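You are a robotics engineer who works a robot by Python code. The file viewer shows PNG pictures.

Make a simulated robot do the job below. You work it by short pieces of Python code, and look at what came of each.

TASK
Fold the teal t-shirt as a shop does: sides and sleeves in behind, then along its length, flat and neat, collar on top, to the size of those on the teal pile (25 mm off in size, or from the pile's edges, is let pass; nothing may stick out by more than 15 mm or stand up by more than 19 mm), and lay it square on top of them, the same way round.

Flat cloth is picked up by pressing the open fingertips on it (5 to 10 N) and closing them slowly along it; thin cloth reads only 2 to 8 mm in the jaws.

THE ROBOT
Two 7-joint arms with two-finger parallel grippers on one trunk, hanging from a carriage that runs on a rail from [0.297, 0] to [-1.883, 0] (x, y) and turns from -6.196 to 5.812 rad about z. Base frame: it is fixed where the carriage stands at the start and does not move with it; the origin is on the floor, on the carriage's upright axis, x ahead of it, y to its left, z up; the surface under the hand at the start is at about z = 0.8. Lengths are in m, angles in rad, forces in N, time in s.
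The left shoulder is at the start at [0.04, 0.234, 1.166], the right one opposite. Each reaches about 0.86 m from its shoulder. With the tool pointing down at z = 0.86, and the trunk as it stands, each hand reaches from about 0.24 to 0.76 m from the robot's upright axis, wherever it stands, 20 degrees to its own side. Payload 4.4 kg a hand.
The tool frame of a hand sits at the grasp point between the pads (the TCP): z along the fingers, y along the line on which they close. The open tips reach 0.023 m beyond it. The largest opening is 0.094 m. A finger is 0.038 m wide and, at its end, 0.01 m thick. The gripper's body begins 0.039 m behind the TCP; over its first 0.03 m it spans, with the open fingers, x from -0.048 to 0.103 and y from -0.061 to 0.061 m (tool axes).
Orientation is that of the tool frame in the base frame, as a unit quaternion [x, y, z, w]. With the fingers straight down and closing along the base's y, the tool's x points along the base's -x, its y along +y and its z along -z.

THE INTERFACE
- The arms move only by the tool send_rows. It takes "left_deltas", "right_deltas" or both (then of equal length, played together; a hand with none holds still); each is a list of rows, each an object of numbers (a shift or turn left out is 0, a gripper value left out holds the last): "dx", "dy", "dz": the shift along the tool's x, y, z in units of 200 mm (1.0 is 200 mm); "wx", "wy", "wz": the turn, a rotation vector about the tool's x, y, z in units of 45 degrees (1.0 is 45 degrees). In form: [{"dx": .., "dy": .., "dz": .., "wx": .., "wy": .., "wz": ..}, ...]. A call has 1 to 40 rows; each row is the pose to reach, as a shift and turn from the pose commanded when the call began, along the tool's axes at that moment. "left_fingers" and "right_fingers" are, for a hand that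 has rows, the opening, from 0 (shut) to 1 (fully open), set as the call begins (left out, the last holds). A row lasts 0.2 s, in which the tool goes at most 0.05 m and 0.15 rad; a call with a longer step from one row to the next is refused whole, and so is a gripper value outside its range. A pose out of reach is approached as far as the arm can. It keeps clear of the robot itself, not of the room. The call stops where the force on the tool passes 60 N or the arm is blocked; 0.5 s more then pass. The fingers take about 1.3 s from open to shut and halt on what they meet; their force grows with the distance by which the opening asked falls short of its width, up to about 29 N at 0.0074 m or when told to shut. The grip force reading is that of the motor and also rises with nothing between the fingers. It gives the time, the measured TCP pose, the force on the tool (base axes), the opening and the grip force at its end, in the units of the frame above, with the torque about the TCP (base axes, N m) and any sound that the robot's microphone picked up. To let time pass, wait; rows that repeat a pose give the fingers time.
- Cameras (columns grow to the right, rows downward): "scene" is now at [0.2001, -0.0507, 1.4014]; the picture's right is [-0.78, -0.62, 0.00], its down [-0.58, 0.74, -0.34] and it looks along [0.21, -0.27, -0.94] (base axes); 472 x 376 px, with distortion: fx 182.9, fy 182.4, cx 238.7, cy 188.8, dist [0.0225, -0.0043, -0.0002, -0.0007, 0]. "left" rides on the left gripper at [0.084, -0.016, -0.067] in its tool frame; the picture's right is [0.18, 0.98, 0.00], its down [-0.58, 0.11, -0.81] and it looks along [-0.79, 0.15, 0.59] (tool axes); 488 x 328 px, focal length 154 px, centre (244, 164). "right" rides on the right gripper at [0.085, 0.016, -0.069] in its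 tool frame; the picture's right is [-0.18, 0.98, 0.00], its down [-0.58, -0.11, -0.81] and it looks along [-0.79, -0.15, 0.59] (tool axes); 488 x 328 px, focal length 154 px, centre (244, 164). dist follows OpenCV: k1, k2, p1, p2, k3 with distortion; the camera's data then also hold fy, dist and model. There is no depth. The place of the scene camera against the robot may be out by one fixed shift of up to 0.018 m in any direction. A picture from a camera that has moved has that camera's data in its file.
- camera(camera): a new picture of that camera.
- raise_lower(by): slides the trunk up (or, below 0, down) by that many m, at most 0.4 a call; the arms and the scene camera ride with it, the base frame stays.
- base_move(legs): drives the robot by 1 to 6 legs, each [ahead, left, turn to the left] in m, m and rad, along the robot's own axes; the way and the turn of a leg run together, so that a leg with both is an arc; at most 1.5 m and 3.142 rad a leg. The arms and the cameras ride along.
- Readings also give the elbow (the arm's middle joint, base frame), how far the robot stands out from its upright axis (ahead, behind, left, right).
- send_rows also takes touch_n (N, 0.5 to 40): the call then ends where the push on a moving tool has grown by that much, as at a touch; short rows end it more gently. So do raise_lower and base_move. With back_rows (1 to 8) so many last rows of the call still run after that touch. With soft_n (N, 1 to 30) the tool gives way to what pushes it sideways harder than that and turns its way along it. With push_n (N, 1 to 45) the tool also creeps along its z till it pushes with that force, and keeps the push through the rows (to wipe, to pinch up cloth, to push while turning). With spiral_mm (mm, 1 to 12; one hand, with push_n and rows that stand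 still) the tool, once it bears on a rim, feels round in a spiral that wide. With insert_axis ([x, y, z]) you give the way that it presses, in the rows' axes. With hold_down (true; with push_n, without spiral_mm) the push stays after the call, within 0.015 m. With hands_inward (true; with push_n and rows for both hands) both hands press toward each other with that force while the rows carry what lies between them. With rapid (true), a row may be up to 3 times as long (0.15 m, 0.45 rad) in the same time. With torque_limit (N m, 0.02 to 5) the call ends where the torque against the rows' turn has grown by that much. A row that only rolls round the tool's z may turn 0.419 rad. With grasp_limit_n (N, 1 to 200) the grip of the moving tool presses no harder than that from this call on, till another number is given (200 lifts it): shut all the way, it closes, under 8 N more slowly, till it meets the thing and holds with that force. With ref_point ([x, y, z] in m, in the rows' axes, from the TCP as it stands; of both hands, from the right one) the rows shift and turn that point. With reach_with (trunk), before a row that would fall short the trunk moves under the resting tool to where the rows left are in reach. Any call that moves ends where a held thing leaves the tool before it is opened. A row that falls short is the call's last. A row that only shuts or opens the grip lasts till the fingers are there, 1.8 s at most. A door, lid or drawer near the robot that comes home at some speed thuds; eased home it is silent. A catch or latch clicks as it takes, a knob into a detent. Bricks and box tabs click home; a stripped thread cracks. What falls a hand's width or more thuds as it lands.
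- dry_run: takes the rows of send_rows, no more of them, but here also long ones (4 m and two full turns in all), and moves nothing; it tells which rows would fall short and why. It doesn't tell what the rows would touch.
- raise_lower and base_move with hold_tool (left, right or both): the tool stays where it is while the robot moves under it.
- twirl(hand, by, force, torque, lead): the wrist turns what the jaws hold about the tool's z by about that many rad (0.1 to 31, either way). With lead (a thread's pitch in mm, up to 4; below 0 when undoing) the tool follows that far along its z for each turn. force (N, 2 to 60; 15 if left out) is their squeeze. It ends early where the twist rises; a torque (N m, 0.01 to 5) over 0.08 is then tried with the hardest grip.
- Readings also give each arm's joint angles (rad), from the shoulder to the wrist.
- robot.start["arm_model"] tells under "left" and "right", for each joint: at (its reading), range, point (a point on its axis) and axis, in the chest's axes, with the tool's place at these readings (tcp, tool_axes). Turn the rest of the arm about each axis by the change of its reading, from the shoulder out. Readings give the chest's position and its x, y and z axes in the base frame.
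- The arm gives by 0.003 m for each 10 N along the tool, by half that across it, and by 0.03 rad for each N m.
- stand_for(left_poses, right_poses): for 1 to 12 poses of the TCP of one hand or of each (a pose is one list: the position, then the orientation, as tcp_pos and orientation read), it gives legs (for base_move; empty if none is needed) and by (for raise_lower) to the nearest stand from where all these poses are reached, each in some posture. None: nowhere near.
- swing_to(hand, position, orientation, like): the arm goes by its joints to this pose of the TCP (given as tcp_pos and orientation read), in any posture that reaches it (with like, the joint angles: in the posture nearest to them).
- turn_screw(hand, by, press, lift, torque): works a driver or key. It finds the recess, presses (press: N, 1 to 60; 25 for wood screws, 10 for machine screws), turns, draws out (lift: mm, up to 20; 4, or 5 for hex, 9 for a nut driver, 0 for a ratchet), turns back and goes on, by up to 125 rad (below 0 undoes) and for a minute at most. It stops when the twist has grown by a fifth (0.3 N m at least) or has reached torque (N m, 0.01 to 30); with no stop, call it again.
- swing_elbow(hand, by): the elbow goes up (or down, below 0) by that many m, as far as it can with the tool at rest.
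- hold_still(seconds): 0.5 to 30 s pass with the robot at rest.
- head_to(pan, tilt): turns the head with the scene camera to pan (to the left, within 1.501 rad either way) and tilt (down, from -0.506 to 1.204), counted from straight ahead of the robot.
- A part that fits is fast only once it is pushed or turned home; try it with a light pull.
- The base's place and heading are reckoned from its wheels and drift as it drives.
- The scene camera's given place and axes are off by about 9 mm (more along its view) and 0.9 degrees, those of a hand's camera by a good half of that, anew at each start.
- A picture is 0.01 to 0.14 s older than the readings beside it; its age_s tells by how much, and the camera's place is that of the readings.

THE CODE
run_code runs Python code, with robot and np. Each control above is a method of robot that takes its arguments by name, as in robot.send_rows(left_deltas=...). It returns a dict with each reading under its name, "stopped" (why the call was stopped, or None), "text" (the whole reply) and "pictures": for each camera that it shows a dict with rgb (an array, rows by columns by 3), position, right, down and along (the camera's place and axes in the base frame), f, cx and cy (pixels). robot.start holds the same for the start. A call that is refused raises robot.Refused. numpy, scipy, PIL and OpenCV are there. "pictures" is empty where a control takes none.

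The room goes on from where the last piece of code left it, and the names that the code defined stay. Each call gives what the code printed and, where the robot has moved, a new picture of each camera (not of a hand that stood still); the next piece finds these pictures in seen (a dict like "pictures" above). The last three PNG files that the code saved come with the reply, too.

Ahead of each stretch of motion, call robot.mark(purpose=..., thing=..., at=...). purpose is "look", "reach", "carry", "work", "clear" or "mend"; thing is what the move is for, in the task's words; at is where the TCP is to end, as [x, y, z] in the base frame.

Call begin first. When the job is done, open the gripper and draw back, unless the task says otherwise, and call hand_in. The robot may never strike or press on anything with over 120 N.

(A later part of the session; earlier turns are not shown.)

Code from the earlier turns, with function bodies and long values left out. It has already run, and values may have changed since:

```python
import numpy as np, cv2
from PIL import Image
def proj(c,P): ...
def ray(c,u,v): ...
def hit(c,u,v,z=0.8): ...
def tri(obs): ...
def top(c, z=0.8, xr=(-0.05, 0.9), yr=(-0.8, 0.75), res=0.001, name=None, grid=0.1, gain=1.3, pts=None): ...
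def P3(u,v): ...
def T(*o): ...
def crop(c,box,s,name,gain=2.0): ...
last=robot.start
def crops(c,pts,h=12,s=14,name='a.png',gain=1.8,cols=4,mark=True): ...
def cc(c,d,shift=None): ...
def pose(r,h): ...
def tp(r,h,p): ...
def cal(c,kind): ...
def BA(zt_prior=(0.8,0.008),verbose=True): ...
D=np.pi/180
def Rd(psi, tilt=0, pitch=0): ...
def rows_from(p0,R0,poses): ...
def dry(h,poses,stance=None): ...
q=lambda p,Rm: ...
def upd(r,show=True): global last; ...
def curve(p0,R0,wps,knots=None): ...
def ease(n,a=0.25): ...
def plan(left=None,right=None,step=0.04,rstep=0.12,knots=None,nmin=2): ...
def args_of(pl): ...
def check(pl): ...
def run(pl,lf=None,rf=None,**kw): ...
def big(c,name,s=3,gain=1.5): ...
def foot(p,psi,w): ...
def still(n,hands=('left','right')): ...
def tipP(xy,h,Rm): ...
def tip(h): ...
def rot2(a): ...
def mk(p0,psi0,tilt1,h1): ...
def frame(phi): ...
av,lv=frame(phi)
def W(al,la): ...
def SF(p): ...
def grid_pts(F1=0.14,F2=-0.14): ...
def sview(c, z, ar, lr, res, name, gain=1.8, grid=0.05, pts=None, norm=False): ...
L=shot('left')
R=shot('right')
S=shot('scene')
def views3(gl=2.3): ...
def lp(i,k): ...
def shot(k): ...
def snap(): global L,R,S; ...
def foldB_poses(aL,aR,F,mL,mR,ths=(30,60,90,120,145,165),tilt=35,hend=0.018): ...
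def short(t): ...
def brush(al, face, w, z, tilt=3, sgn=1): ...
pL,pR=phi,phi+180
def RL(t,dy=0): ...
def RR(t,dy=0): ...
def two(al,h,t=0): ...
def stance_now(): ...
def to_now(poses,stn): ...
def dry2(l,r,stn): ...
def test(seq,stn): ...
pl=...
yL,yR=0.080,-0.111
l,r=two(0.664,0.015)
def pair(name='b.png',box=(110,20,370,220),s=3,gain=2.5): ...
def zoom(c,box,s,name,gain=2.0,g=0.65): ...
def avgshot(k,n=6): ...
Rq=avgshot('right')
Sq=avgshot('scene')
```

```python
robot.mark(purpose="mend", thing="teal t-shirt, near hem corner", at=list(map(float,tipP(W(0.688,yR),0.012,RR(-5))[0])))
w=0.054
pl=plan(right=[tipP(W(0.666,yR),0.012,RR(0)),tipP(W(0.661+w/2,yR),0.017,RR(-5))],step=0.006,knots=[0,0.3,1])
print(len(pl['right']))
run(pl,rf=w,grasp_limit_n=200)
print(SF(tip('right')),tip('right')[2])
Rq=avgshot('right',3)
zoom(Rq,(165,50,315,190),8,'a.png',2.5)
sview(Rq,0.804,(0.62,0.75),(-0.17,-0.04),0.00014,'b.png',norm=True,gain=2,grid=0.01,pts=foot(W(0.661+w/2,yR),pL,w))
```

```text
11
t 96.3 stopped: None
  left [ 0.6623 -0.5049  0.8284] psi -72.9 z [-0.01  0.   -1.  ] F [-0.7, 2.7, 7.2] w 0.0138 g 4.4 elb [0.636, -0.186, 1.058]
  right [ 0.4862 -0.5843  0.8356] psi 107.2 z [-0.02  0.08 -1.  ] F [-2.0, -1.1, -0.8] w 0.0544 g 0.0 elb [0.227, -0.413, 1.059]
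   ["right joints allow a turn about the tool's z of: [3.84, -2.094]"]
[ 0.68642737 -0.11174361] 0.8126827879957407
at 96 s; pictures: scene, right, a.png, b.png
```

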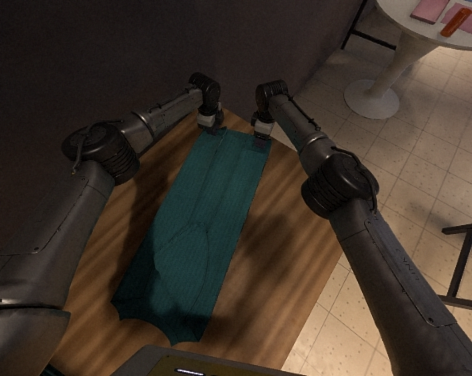

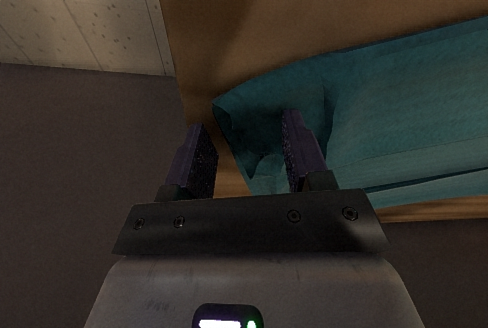

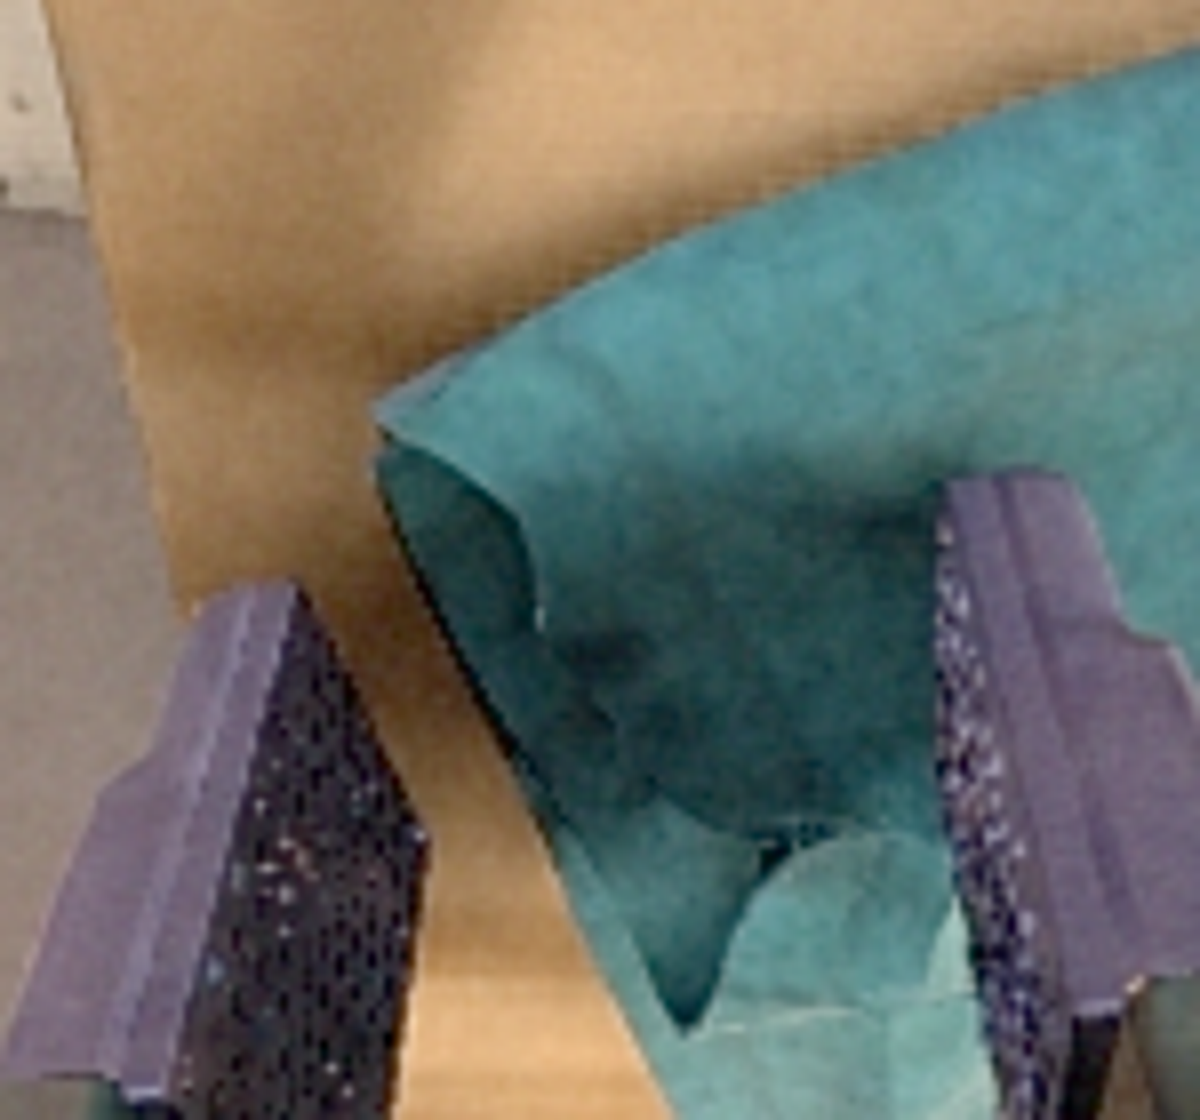

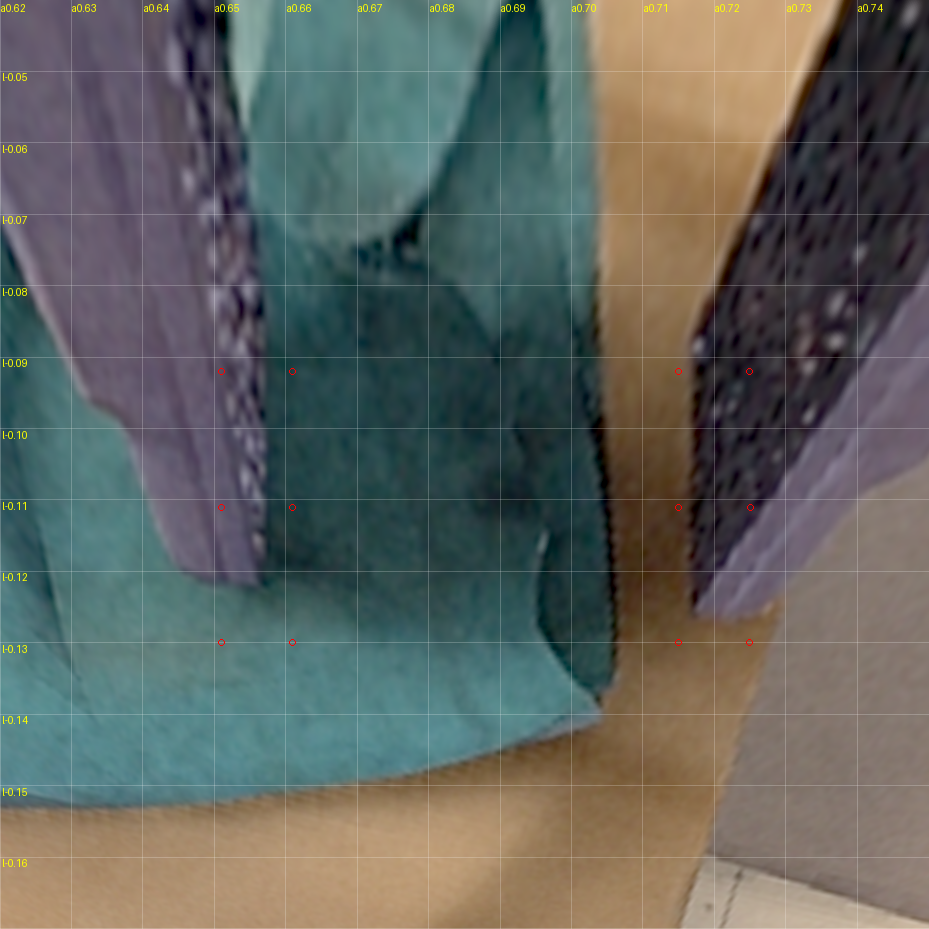

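```python
robot.mark(purpose="reach", thing="teal t-shirt, pinch near hem corner", at=list(map(float,tipP(W(0.665,yR),0.005,RR(-5))[0])))
upd(robot.send_rows(right_deltas=[dict(dy=0.002/0.2)]*7,push_n=7))
print(SF(tip('right')),tip('right')[2])
if last['right_contact_force'][2]>3.5:
    p0,R0_=pose(last,'right'); n=17
    ps_=[(p0-np.r_[av,0]*0.019*(i+1)/n,R0_) for i in range(n)]
    upd(robot.send_rows(right_deltas=rows_from(p0,R0_,ps_),push_n=7,right_fingers=0,grasp_limit_n=7.5))
print(SF(tip('right')),tip('right')[2])
snap(); pair()
sview(S,0.806,(-0.05,0.8),(-0.22,0.2),0.0006,'c.png')
```

```text
t 98.0 stopped: None
  left [ 0.6623 -0.505   0.8284] psi -72.8 z [-0.01 -0.   -1.  ] F [0.3, 3.6, 7.7] w 0.0138 g 5.1 elb [0.636, -0.186, 1.058]
  right [ 0.4859 -0.5826  0.8258] psi 107.0 z [-0.03  0.08 -1.  ] F [-3.0, 1.4, 5.8] w 0.0538 g 0.1 elb [0.228, -0.41, 1.055]
   ["right joints allow a turn about the tool's z of: [4.014, -2.094]"]
[ 0.68479863 -0.11157919] 0.8028758769907282
t 101.7 stopped: None
  left [ 0.6624 -0.5056  0.8284] psi -72.9 z [-0.01  0.   -1.  ] F [2.0, 2.2, 7.8] w 0.0138 g 5.1 elb [0.636, -0.186, 1.058]
  right [ 0.4811 -0.5654  0.8263] psi 107.5 z [-0.02  0.08 -1.  ] F [0.8, -2.0, 8.4] w 0.0134 g 4.4 elb [0.197, -0.428, 1.036]
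   ["right joints allow a turn about the tool's z of: [3.84, -2.269]"]
[ 0.6668798  -0.11087352] 0.8033819576138603
at 102 s; pictures: scene, right, b.png, c.png
```

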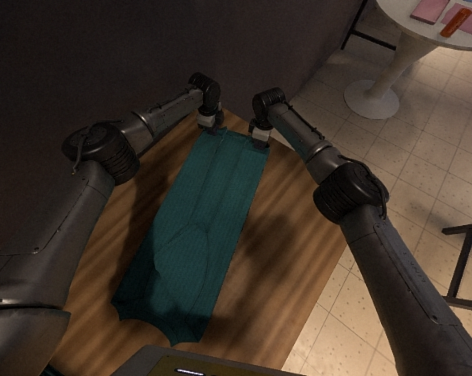

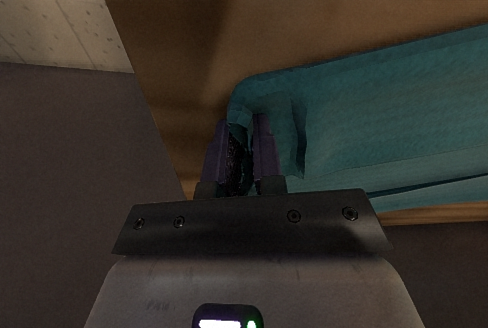

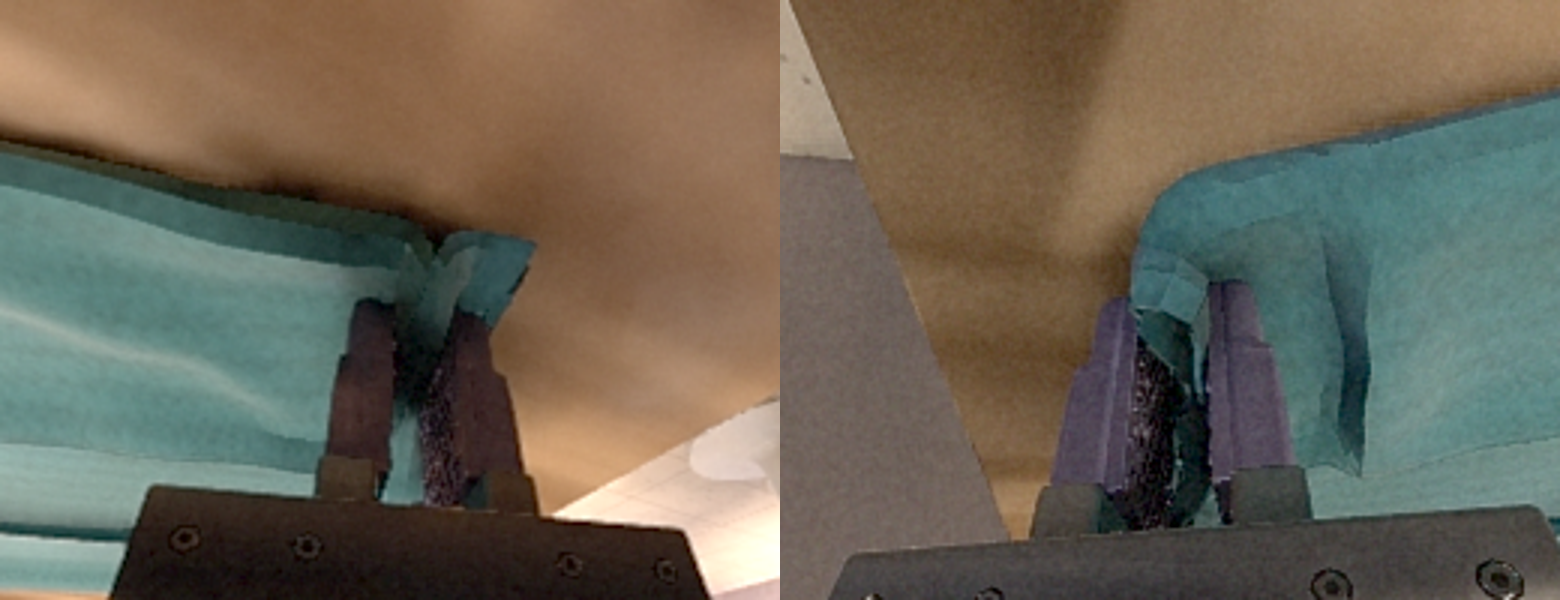

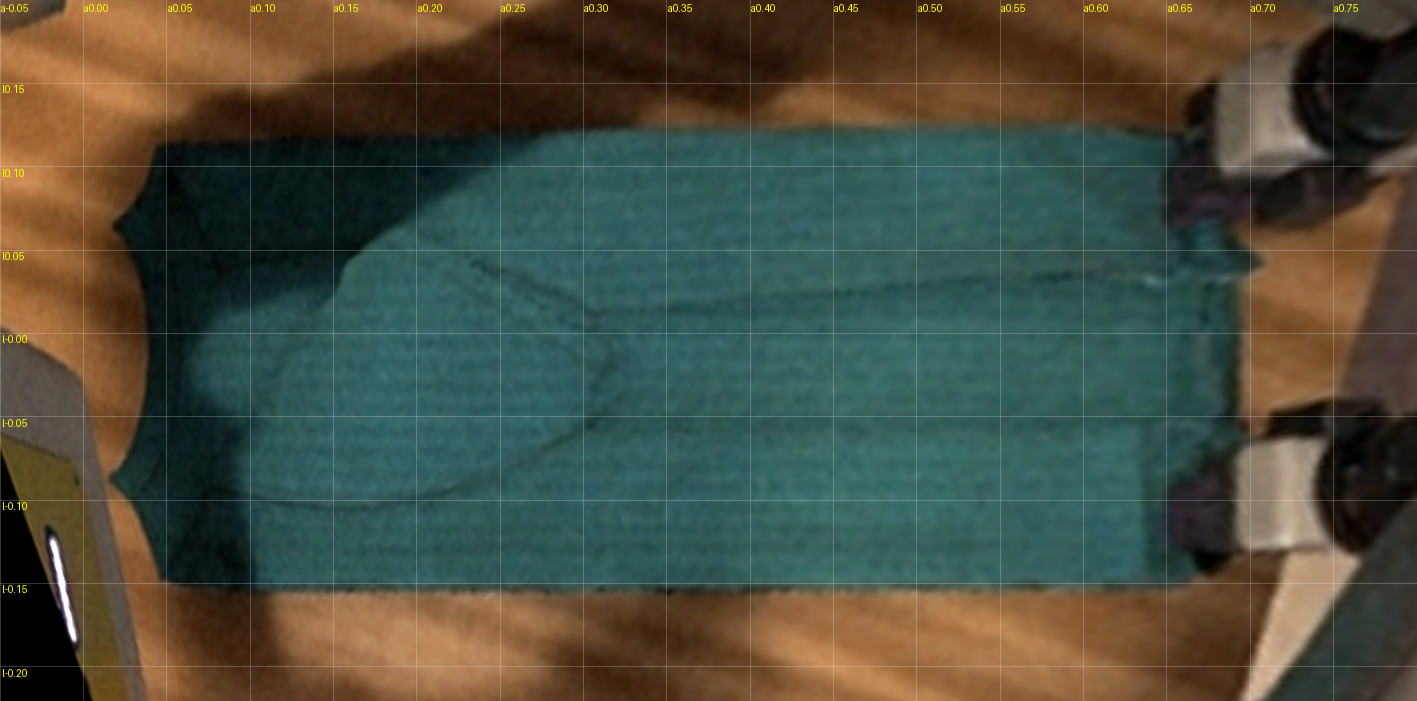

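```python
a=two(0.65,0.04); b=two(0.575,0.115)
pl=plan(left=[a[0],b[0]],right=[a[1],b[1]],step=0.022)
robot.mark(purpose="work", thing="teal t-shirt, fold hem up to the collar", at=list(map(float,b[0][0])))
if check(pl): run(pl,lf=0,rf=0,grasp_limit_n=25)
snap(); pair(box=(0,0,488,220),s=2); big(S,'a.png',3,2)
```

```text
10 rows: every row is in reach
t 104.2 stopped: None
  left [ 0.6342 -0.4165  0.9317] psi -72.4 z [ 0. -0. -1.] F [0.0, 0.3, -2.3] w 0.0085 g 21.5 elb [0.716, -0.1, 1.099]
  right [ 0.4524 -0.4741  0.9328] psi 107.2 z [-0.01  0.   -1.  ] F [-1.5, -0.8, -0.1] w 0.005 g 29.4 elb [0.132, -0.469, 1.038]
   ["left joints allow a turn about the tool's z of: [2.094, -4.014]", "right joints allow a turn about the tool's z of: [3.316, -2.793]"]
at 104 s; pictures: scene, right, left, b.png, a.png
```

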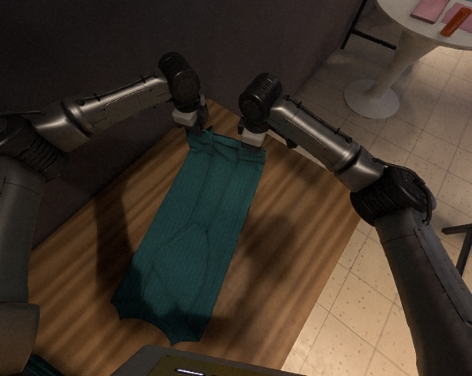

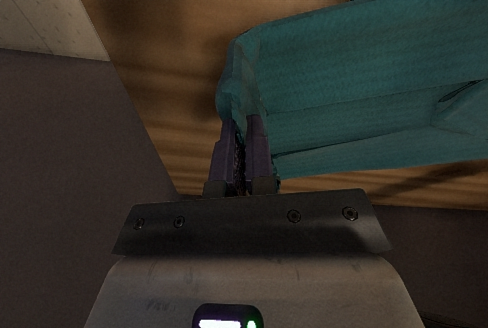

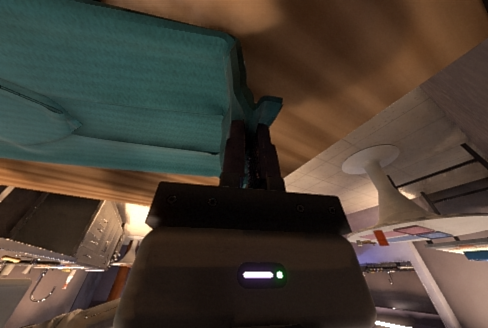

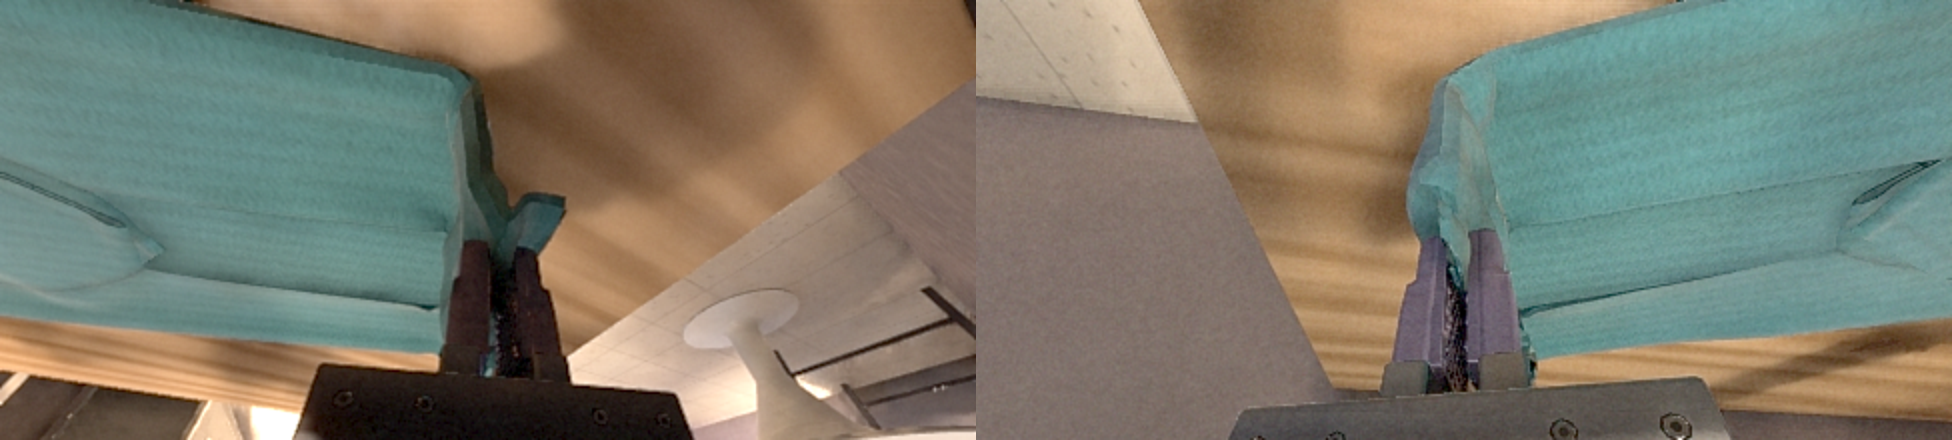

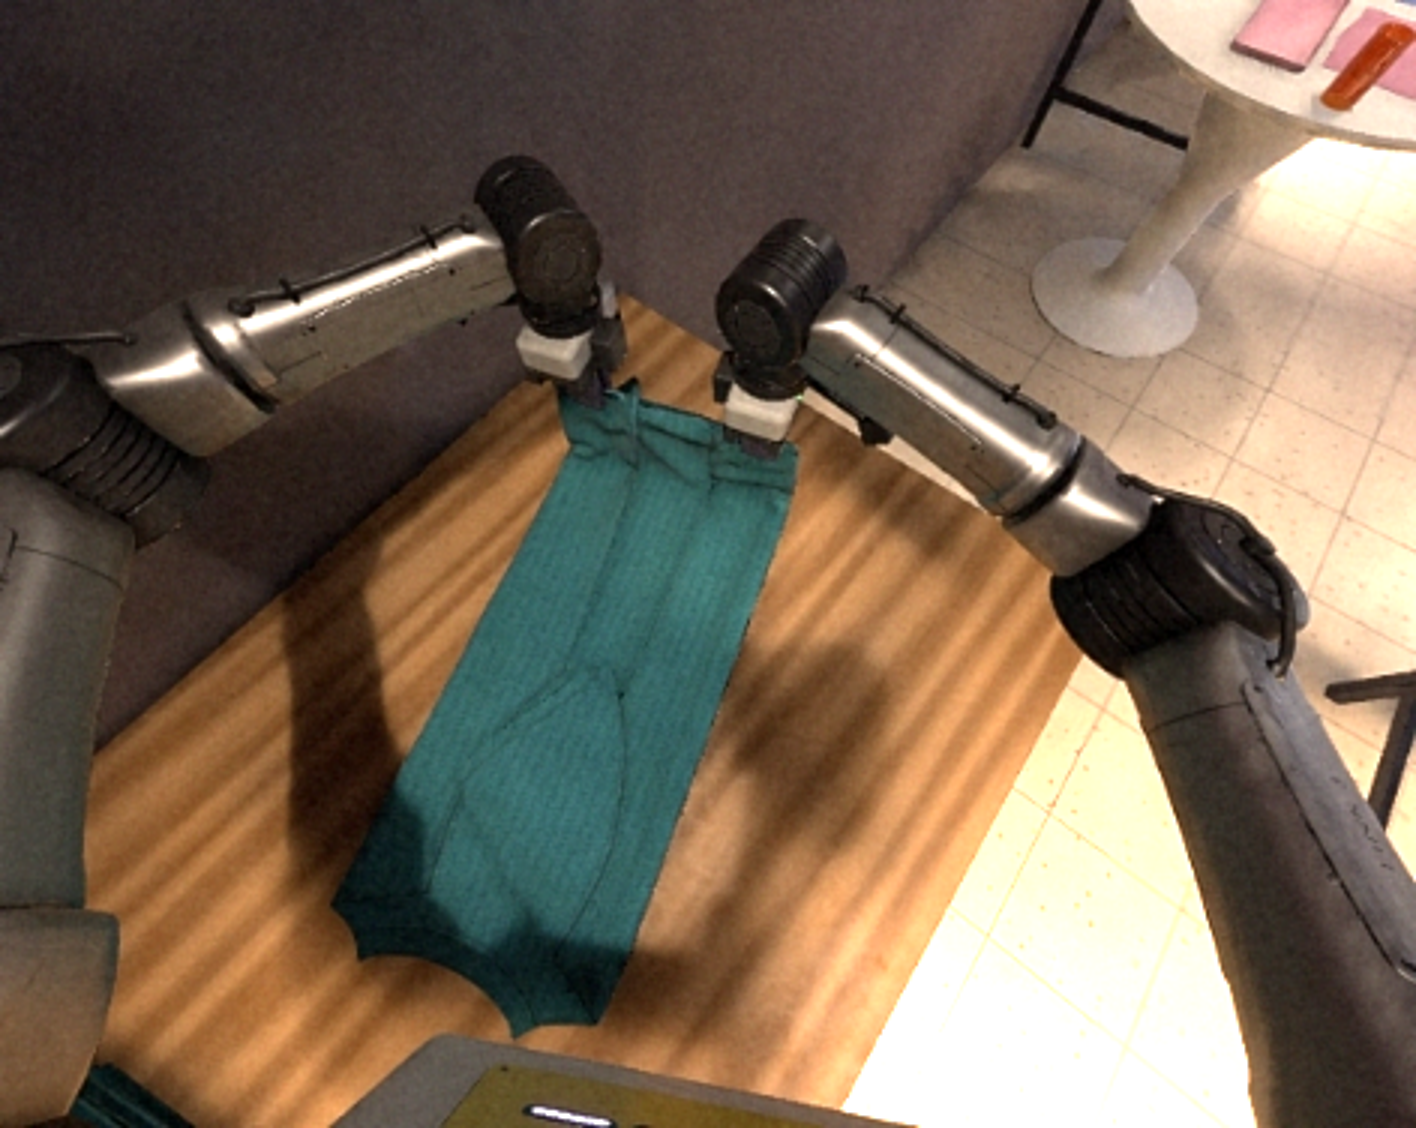

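```python
def drive_to(x,hd,**kw):
    x0,h0=stance_now(); dx=x-x0; dth=(hd-h0)*D
    k=np.tan(-dth/2) if abs(dth)>0.5 else 0
    v=rot2(-h0*D)@np.array([dx,dx*k*0.6])
    r=upd(robot.base_move(legs=[[float(v[0]),float(v[1]),float(dth)]],**kw)); print('stance',stance_now()); return r
robot.mark(purpose="work", thing="teal t-shirt, fold hem up to the collar", at=list(map(float,two(0.26,0.2,10)[0][0])))
drive_to(0.07,-41,hold_tool='both')
print(SF(tip('left')),tip('left')[2],SF(tip('right')),tip('right')[2])
a=two(0.47,0.20); b=two(0.37,0.235,3); c=two(0.26,0.205,12)
pl=plan(left=[a[0],b[0],c[0]],right=[a[1],b[1],c[1]],step=0.03)
if not last['stopped'] and check(pl): run(pl)
snap(); pair(box=(0,0,488,220),s=2); big(S,'a.png',3,2)
```

```text
t 108.3 stopped: None
  left [ 0.6345 -0.4163  0.9319] psi -72.5 z [ 0.01 -0.   -1.  ] F [0.0, 1.0, -1.8] w 0.0085 g 21.6 elb [0.522, -0.109, 1.113]
  right [ 0.4529 -0.4742  0.9323] psi 107.2 z [-0.01  0.   -1.  ] F [0.7, -0.6, -0.6] w 0.005 g 29.3 elb [0.133, -0.504, 1.037]
stance (0.0721, np.float64(-40.9250628763398))
[0.57247858 0.08011503] 0.9089004603415733 [ 0.57329053 -0.11074835] 0.909300459709923
17 rows: every row is in reach
t 112.2 stopped: None
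  left [ 0.5398 -0.1136  1.0261] psi -72.7 z [ 0.06 -0.2  -0.98] F [0.2, -0.2, -0.4] w 0.0083 g 22.4 elb [0.622, 0.226, 1.125]
  right [ 0.3578 -0.1702  1.0264] psi 107.2 z [ 0.06 -0.2  -0.98] F [0.7, -1.5, -1.9] w 0.0048 g 29.3 elb [0.235, -0.444, 1.205]
   ["left joints allow a turn about the tool's z of: [2.094, -3.84]", "right joints allow a turn about the tool's z of: [1.92, -4.014]"]
at 112 s; pictures: scene, right, left, b.png, a.png
```

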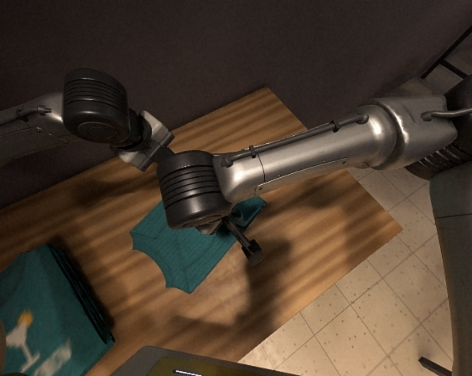

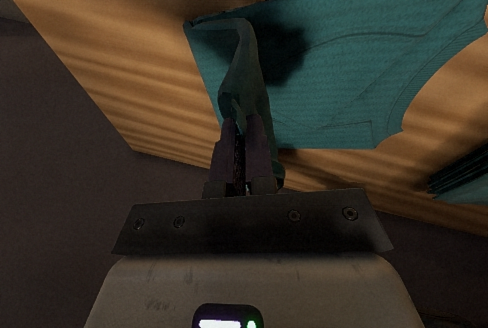

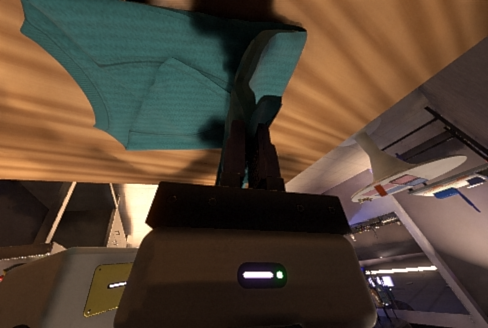

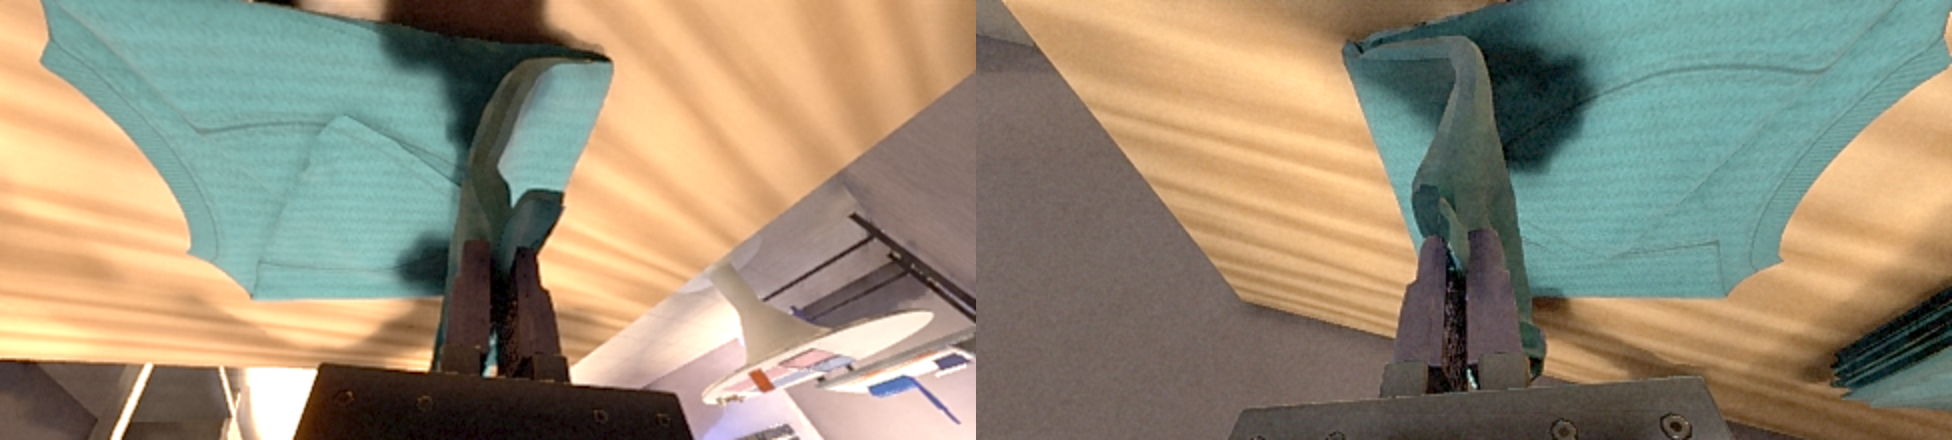

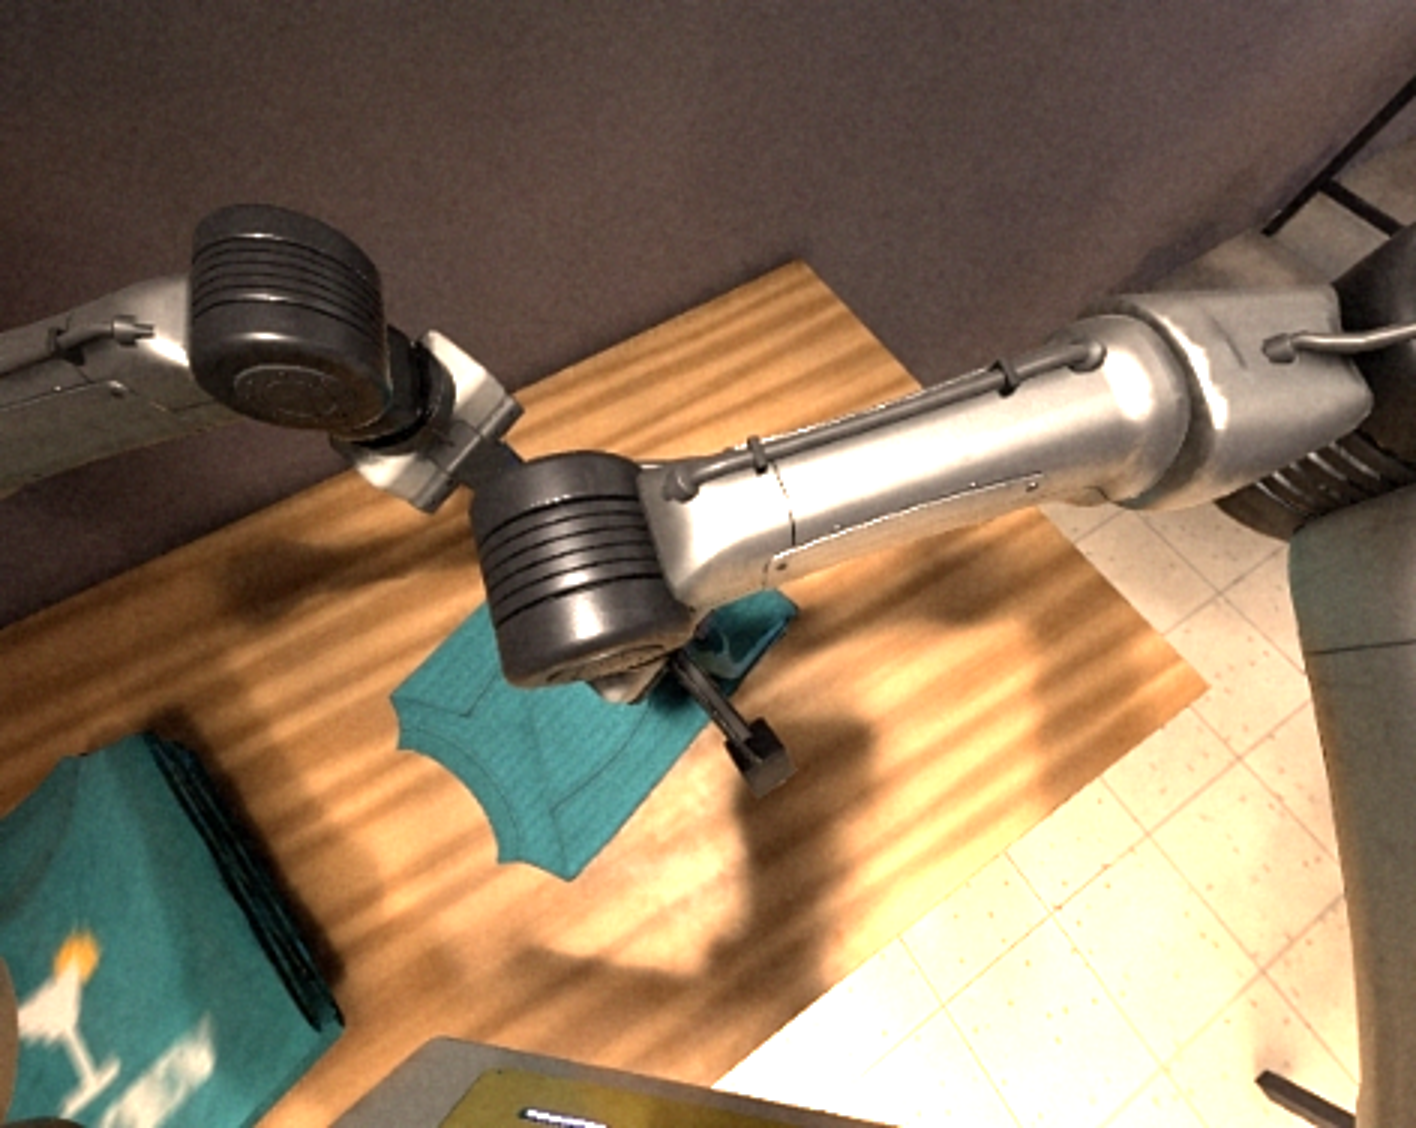

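```python
seq=[(0.26,0.205,12),(0.17,0.12,24),(0.11,0.035,34),(0.12,0.02,0),(0.0,0.02,0),(0.05,0.02,10)]
for stn in [(-0.02,0),(0.0,5)]: test(seq,stn)
robot.mark(purpose="work", thing="teal t-shirt, fold hem up to the collar", at=list(map(float,two(0.125,0.06,32)[0][0])))
drive_to(-0.02,0,hold_tool='both')
print(SF(tip('left')),tip('left')[2],SF(tip('right')),tip('right')[2])
a=two(0.18,0.14,23); b=two(0.125,0.06,32)
pl=plan(left=[a[0],b[0]],right=[a[1],b[1]],step=0.025)
if not last['stopped'] and check(pl): run(pl)
print(SF(tip('left')),tip('left')[2],SF(tip('right')),tip('right')[2])
snap(); pair(box=(0,0,488,220),s=2); sview(S,0.81,(-0.1,0.5),(-0.22,0.2),0.0005,'c.png')
```

```text
(-0.02, 0) every row is in reach
(0.0, 5) every row is in reach
t 118.9 stopped: None
  left [ 0.5395 -0.1161  1.0253] psi -72.7 z [ 0.06 -0.2  -0.98] F [0.6, 0.9, -0.9] w 0.0083 g 22.5 elb [0.395, 0.209, 1.131]
  right [ 0.3573 -0.1723  1.0259] psi 107.0 z [ 0.06 -0.2  -0.98] F [-1.0, -0.4, -1.5] w 0.0048 g 28.8 elb [0.314, -0.465, 1.198]
stance (-0.0195, np.float64(-0.275017629540377))
[0.26226575 0.07912044] 1.002790630337316 [ 0.26141326 -0.11151785] 1.0033916036851438
12 rows: every row is in reach
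t 121.9 stopped: None
  left [0.4968 0.0224 0.8779] psi -72.5 z [ 0.16 -0.5  -0.85] F [0.6, -0.5, -2.3] w 0.0074 g 24.8 elb [0.323, 0.396, 1.01]
  right [ 0.3156 -0.0353  0.878 ] psi 107.4 z [ 0.16 -0.51 -0.85] F [-0.9, -2.0, 0.1] w 0.0048 g 28.8 elb [0.395, -0.235, 1.144]
   ["left joints allow a turn about the tool's z of: [1.396, -5.411]", "right joints allow a turn about the tool's z of: [1.222, -4.712]"]
[0.12478293 0.07980019] 0.8583859278645489 [ 0.12568942 -0.11042574] 0.8585065892461502
at 122 s; pictures: scene, right, left, b.png, c.png
```

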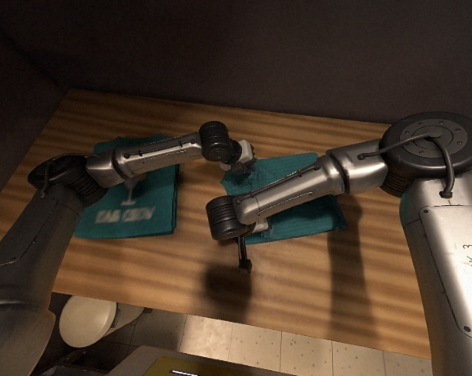

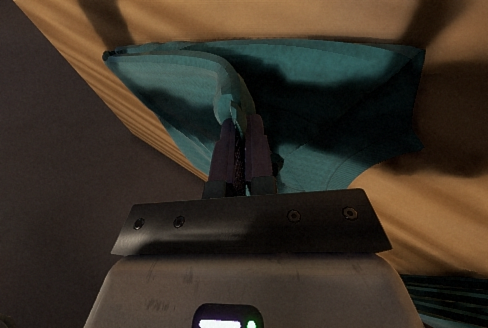

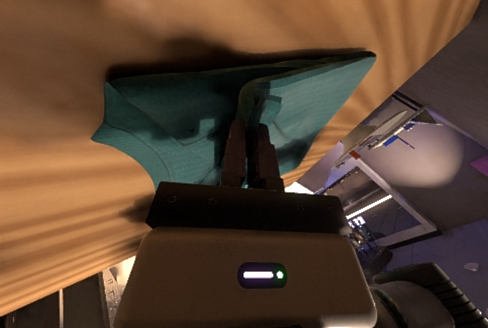

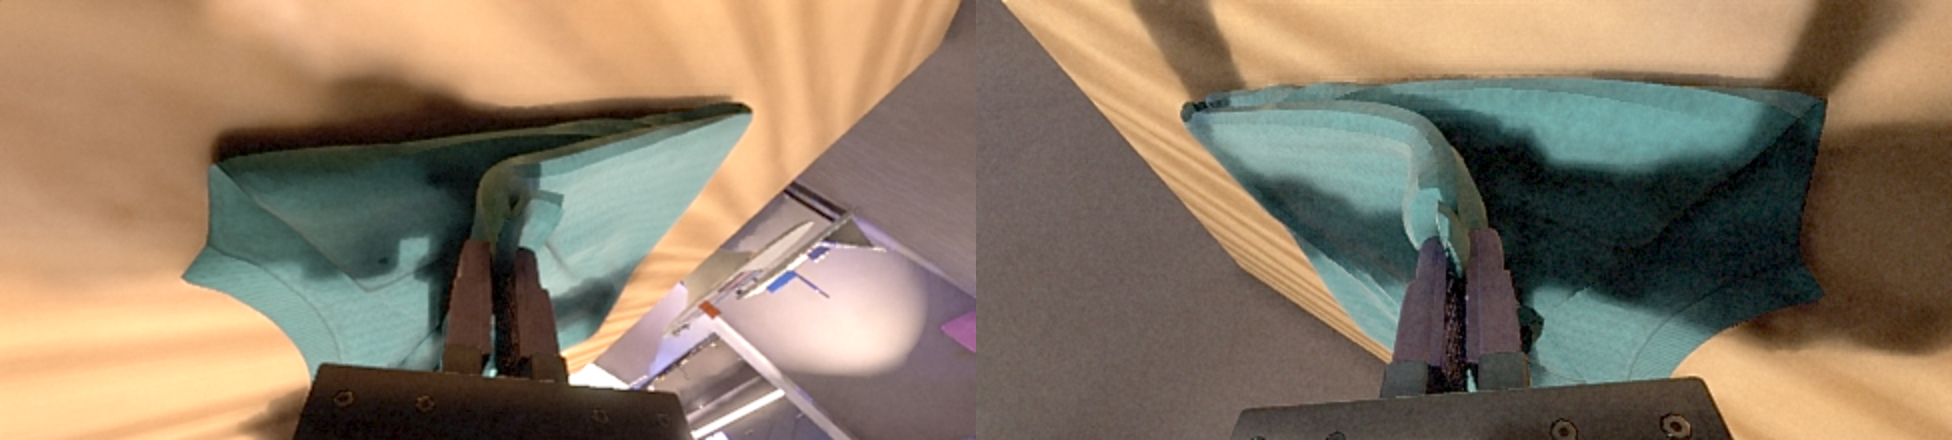

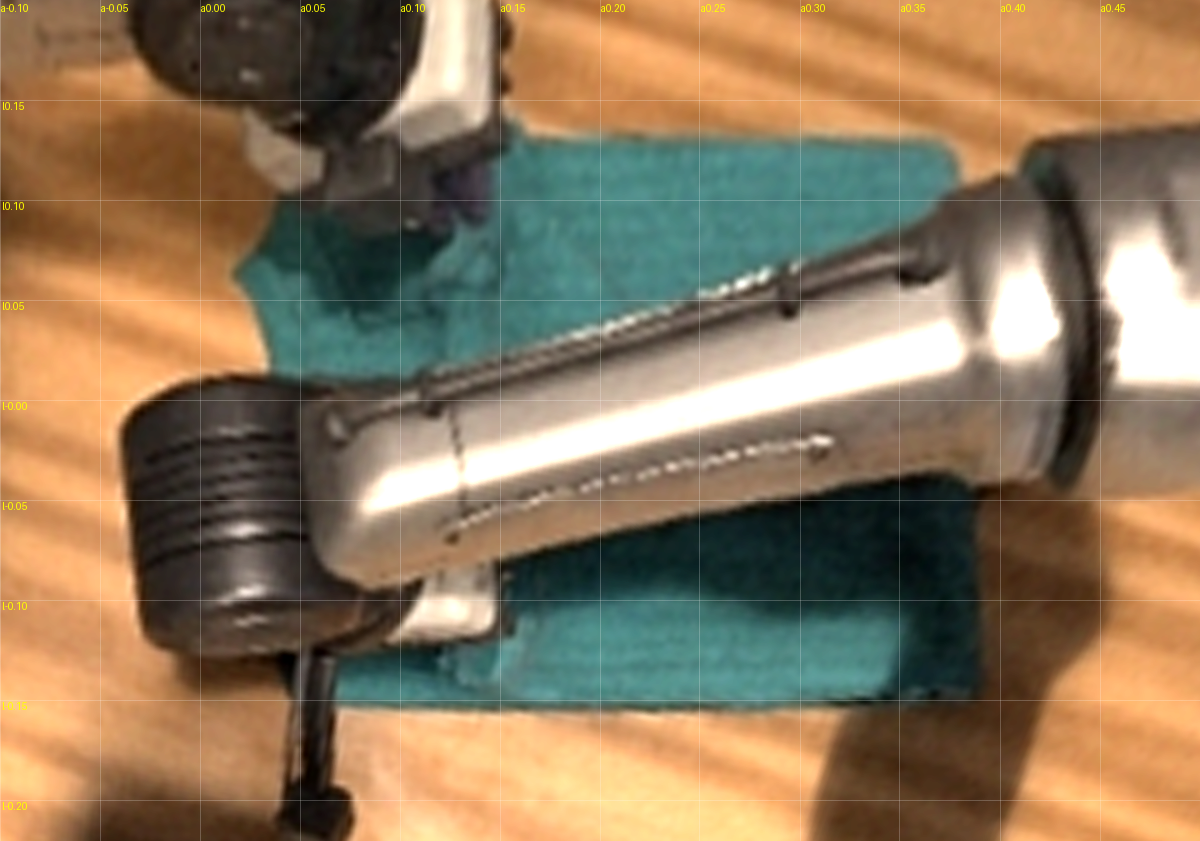

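```python
S7=S
yL,yR=0.076,-0.115
pl=plan(left=[tipP(W(0.103,yL),0.030,RL(34))],right=[tipP(W(0.098,yR),0.030,RR(34))],step=0.012)
robot.mark(purpose="work", thing="teal t-shirt, lay hem down", at=list(map(float,pl['left'][-1][0])))
if check(pl): run(pl)
robot.mark(purpose="clear", thing="teal t-shirt, hem", at=list(map(float,two(0.095,0.05)[0][0])))
upd(robot.send_rows(**still(1),left_fingers=0.024/0.094,right_fingers=0.022/0.094,grasp_limit_n=200),False)
pl=plan(left=[tipP(W(0.088,yL),0.044,RL(18)),tipP(W(0.098,yL),0.052,RL(-3))],right=[tipP(W(0.083,yR),0.044,RR(18)),tipP(W(0.093,yR),0.052,RR(-3))],step=0.015)
if check(pl): run(pl,lf=0.08,rf=0.08)
snap(); pair(box=(60,0,428,220),s=2.5 and 2)
sview(L,0.818,(-0.01,0.21),(-0.06,0.16),0.00025,'a.png',norm=True,gain=1.6,grid=0.02)
sview(R,0.818,(-0.01,0.21),(-0.19,0.03),0.00025,'c.png',norm=True,gain=1.6,grid=0.02)
```

```text
5 rows: every row is in reach
t 123.4 stopped: None
  left [0.487  0.0425 0.8482] psi -72.5 z [ 0.17 -0.54 -0.83] F [0.4, -0.2, -1.0] w 0.0074 g 24.3 elb [0.303, 0.416, 0.995]
  right [ 0.3027 -0.0096  0.848 ] psi 107.3 z [ 0.17 -0.53 -0.83] F [-0.1, -2.4, -0.7] w 0.0048 g 29.2 elb [0.391, -0.198, 1.118]
   ["left joints allow a turn about the tool's z of: [1.396, -5.411]", "right joints allow a turn about the tool's z of: [1.222, -4.712]"]
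8 rows: every row is in reach
t 130.5 stopped: None
  left [0.4892 0.0344 0.8735] psi -72.6 z [-0.02  0.05 -1.  ] F [-0.6, 1.8, -1.4] w 0.0798 g 0.1 elb [0.3681, 0.328, 1.053]
  right [ 0.3053 -0.0185  0.8736] psi 107.5 z [-0.02  0.05 -1.  ] F [-0.3, -1.0, -1.4] w 0.0798 g 0.1 elb [0.376, -0.338, 1.108]
   ["left joints allow a turn about the tool's z of: [1.396, -4.712]", "right joints allow a turn about the tool's z of: [1.745, -4.712]"]
at 131 s; pictures: scene, right, left, b.png, a.png, c.png
```

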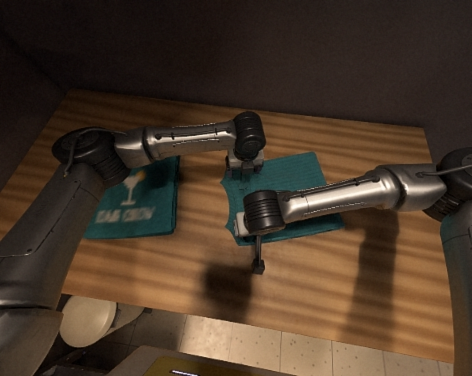

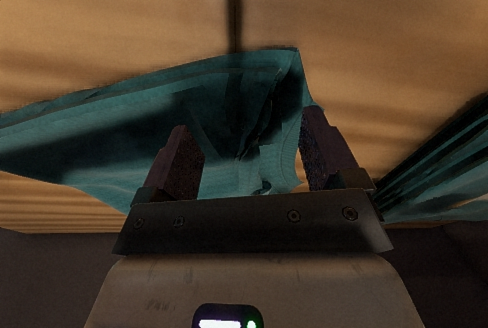

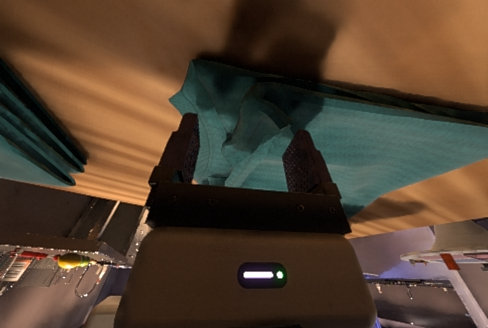

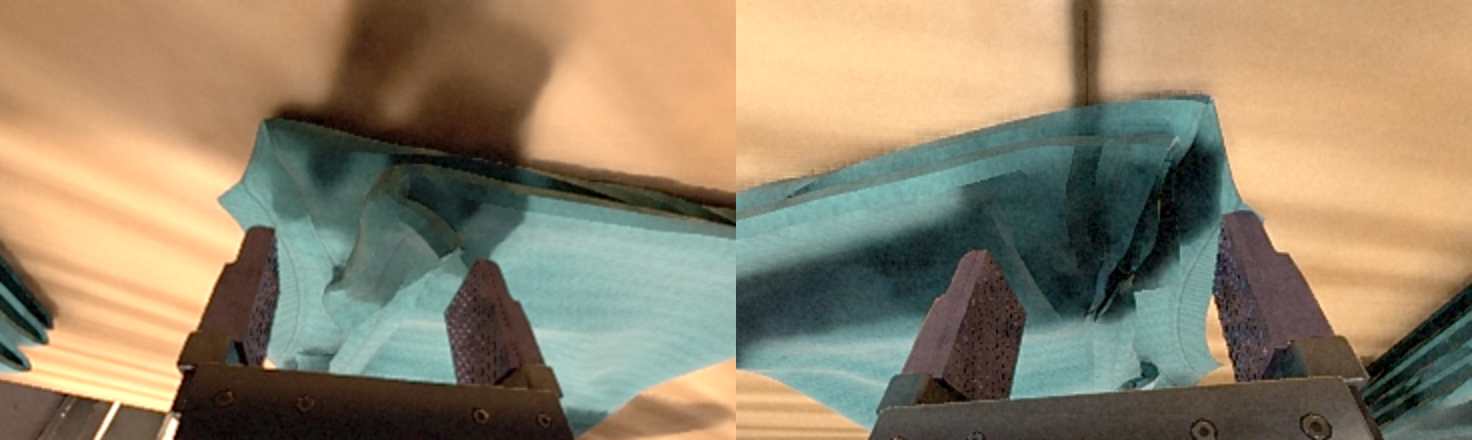

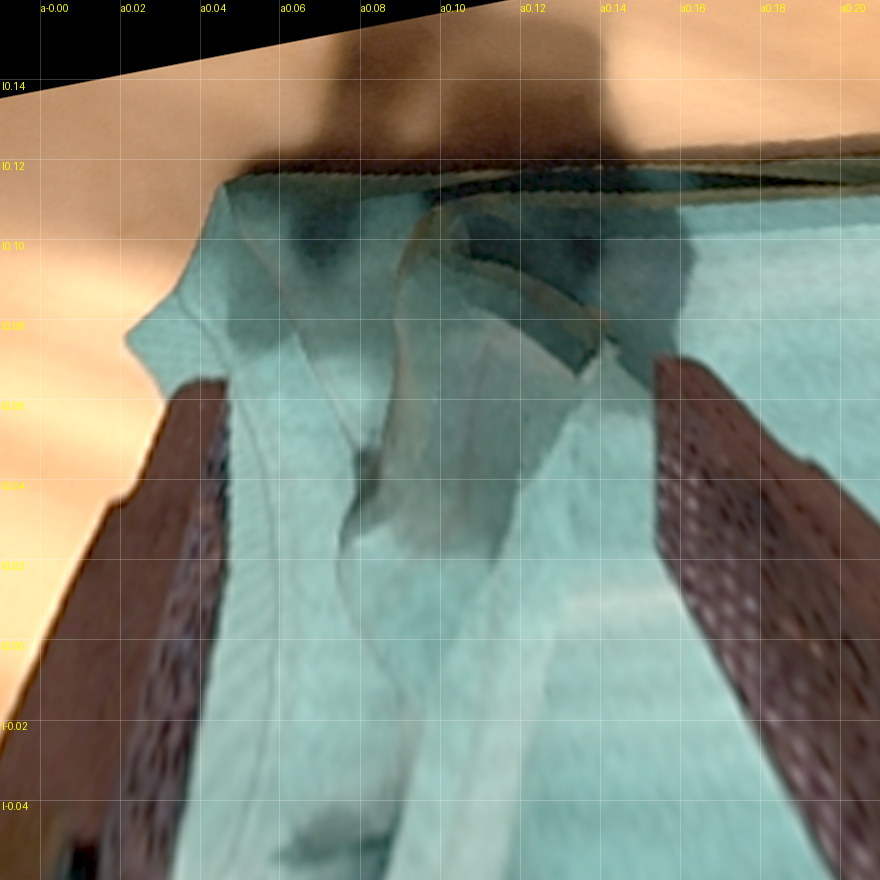

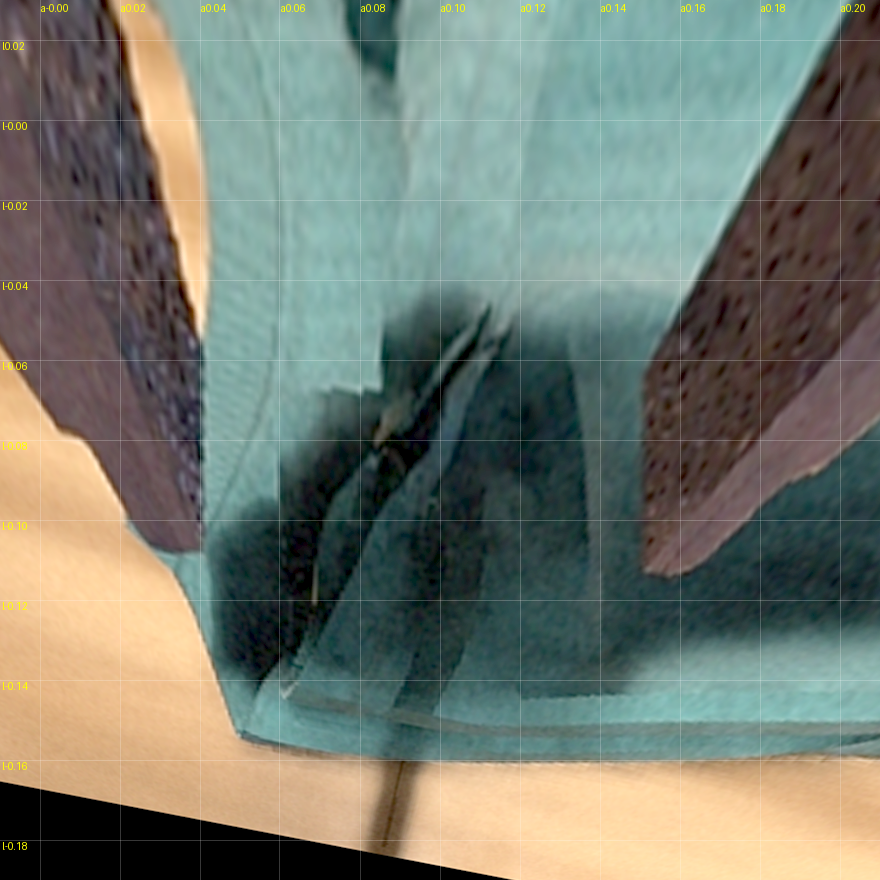

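```python
Lq=avgshot('left',8); Rq=avgshot('right',8); Sq=avgshot('scene',8)
zoom(Lq,(160,40,340,200),8,'a.png',2.2)
zoom(Rq,(160,40,340,200),8,'b.png',2.2)
sview(Sq,0.818,(-0.05,0.42),(-0.2,0.17),0.0004,'c.png',norm=True,gain=1.6)
```

```text
at 131 s; pictures: a.png, b.png, c.png
```

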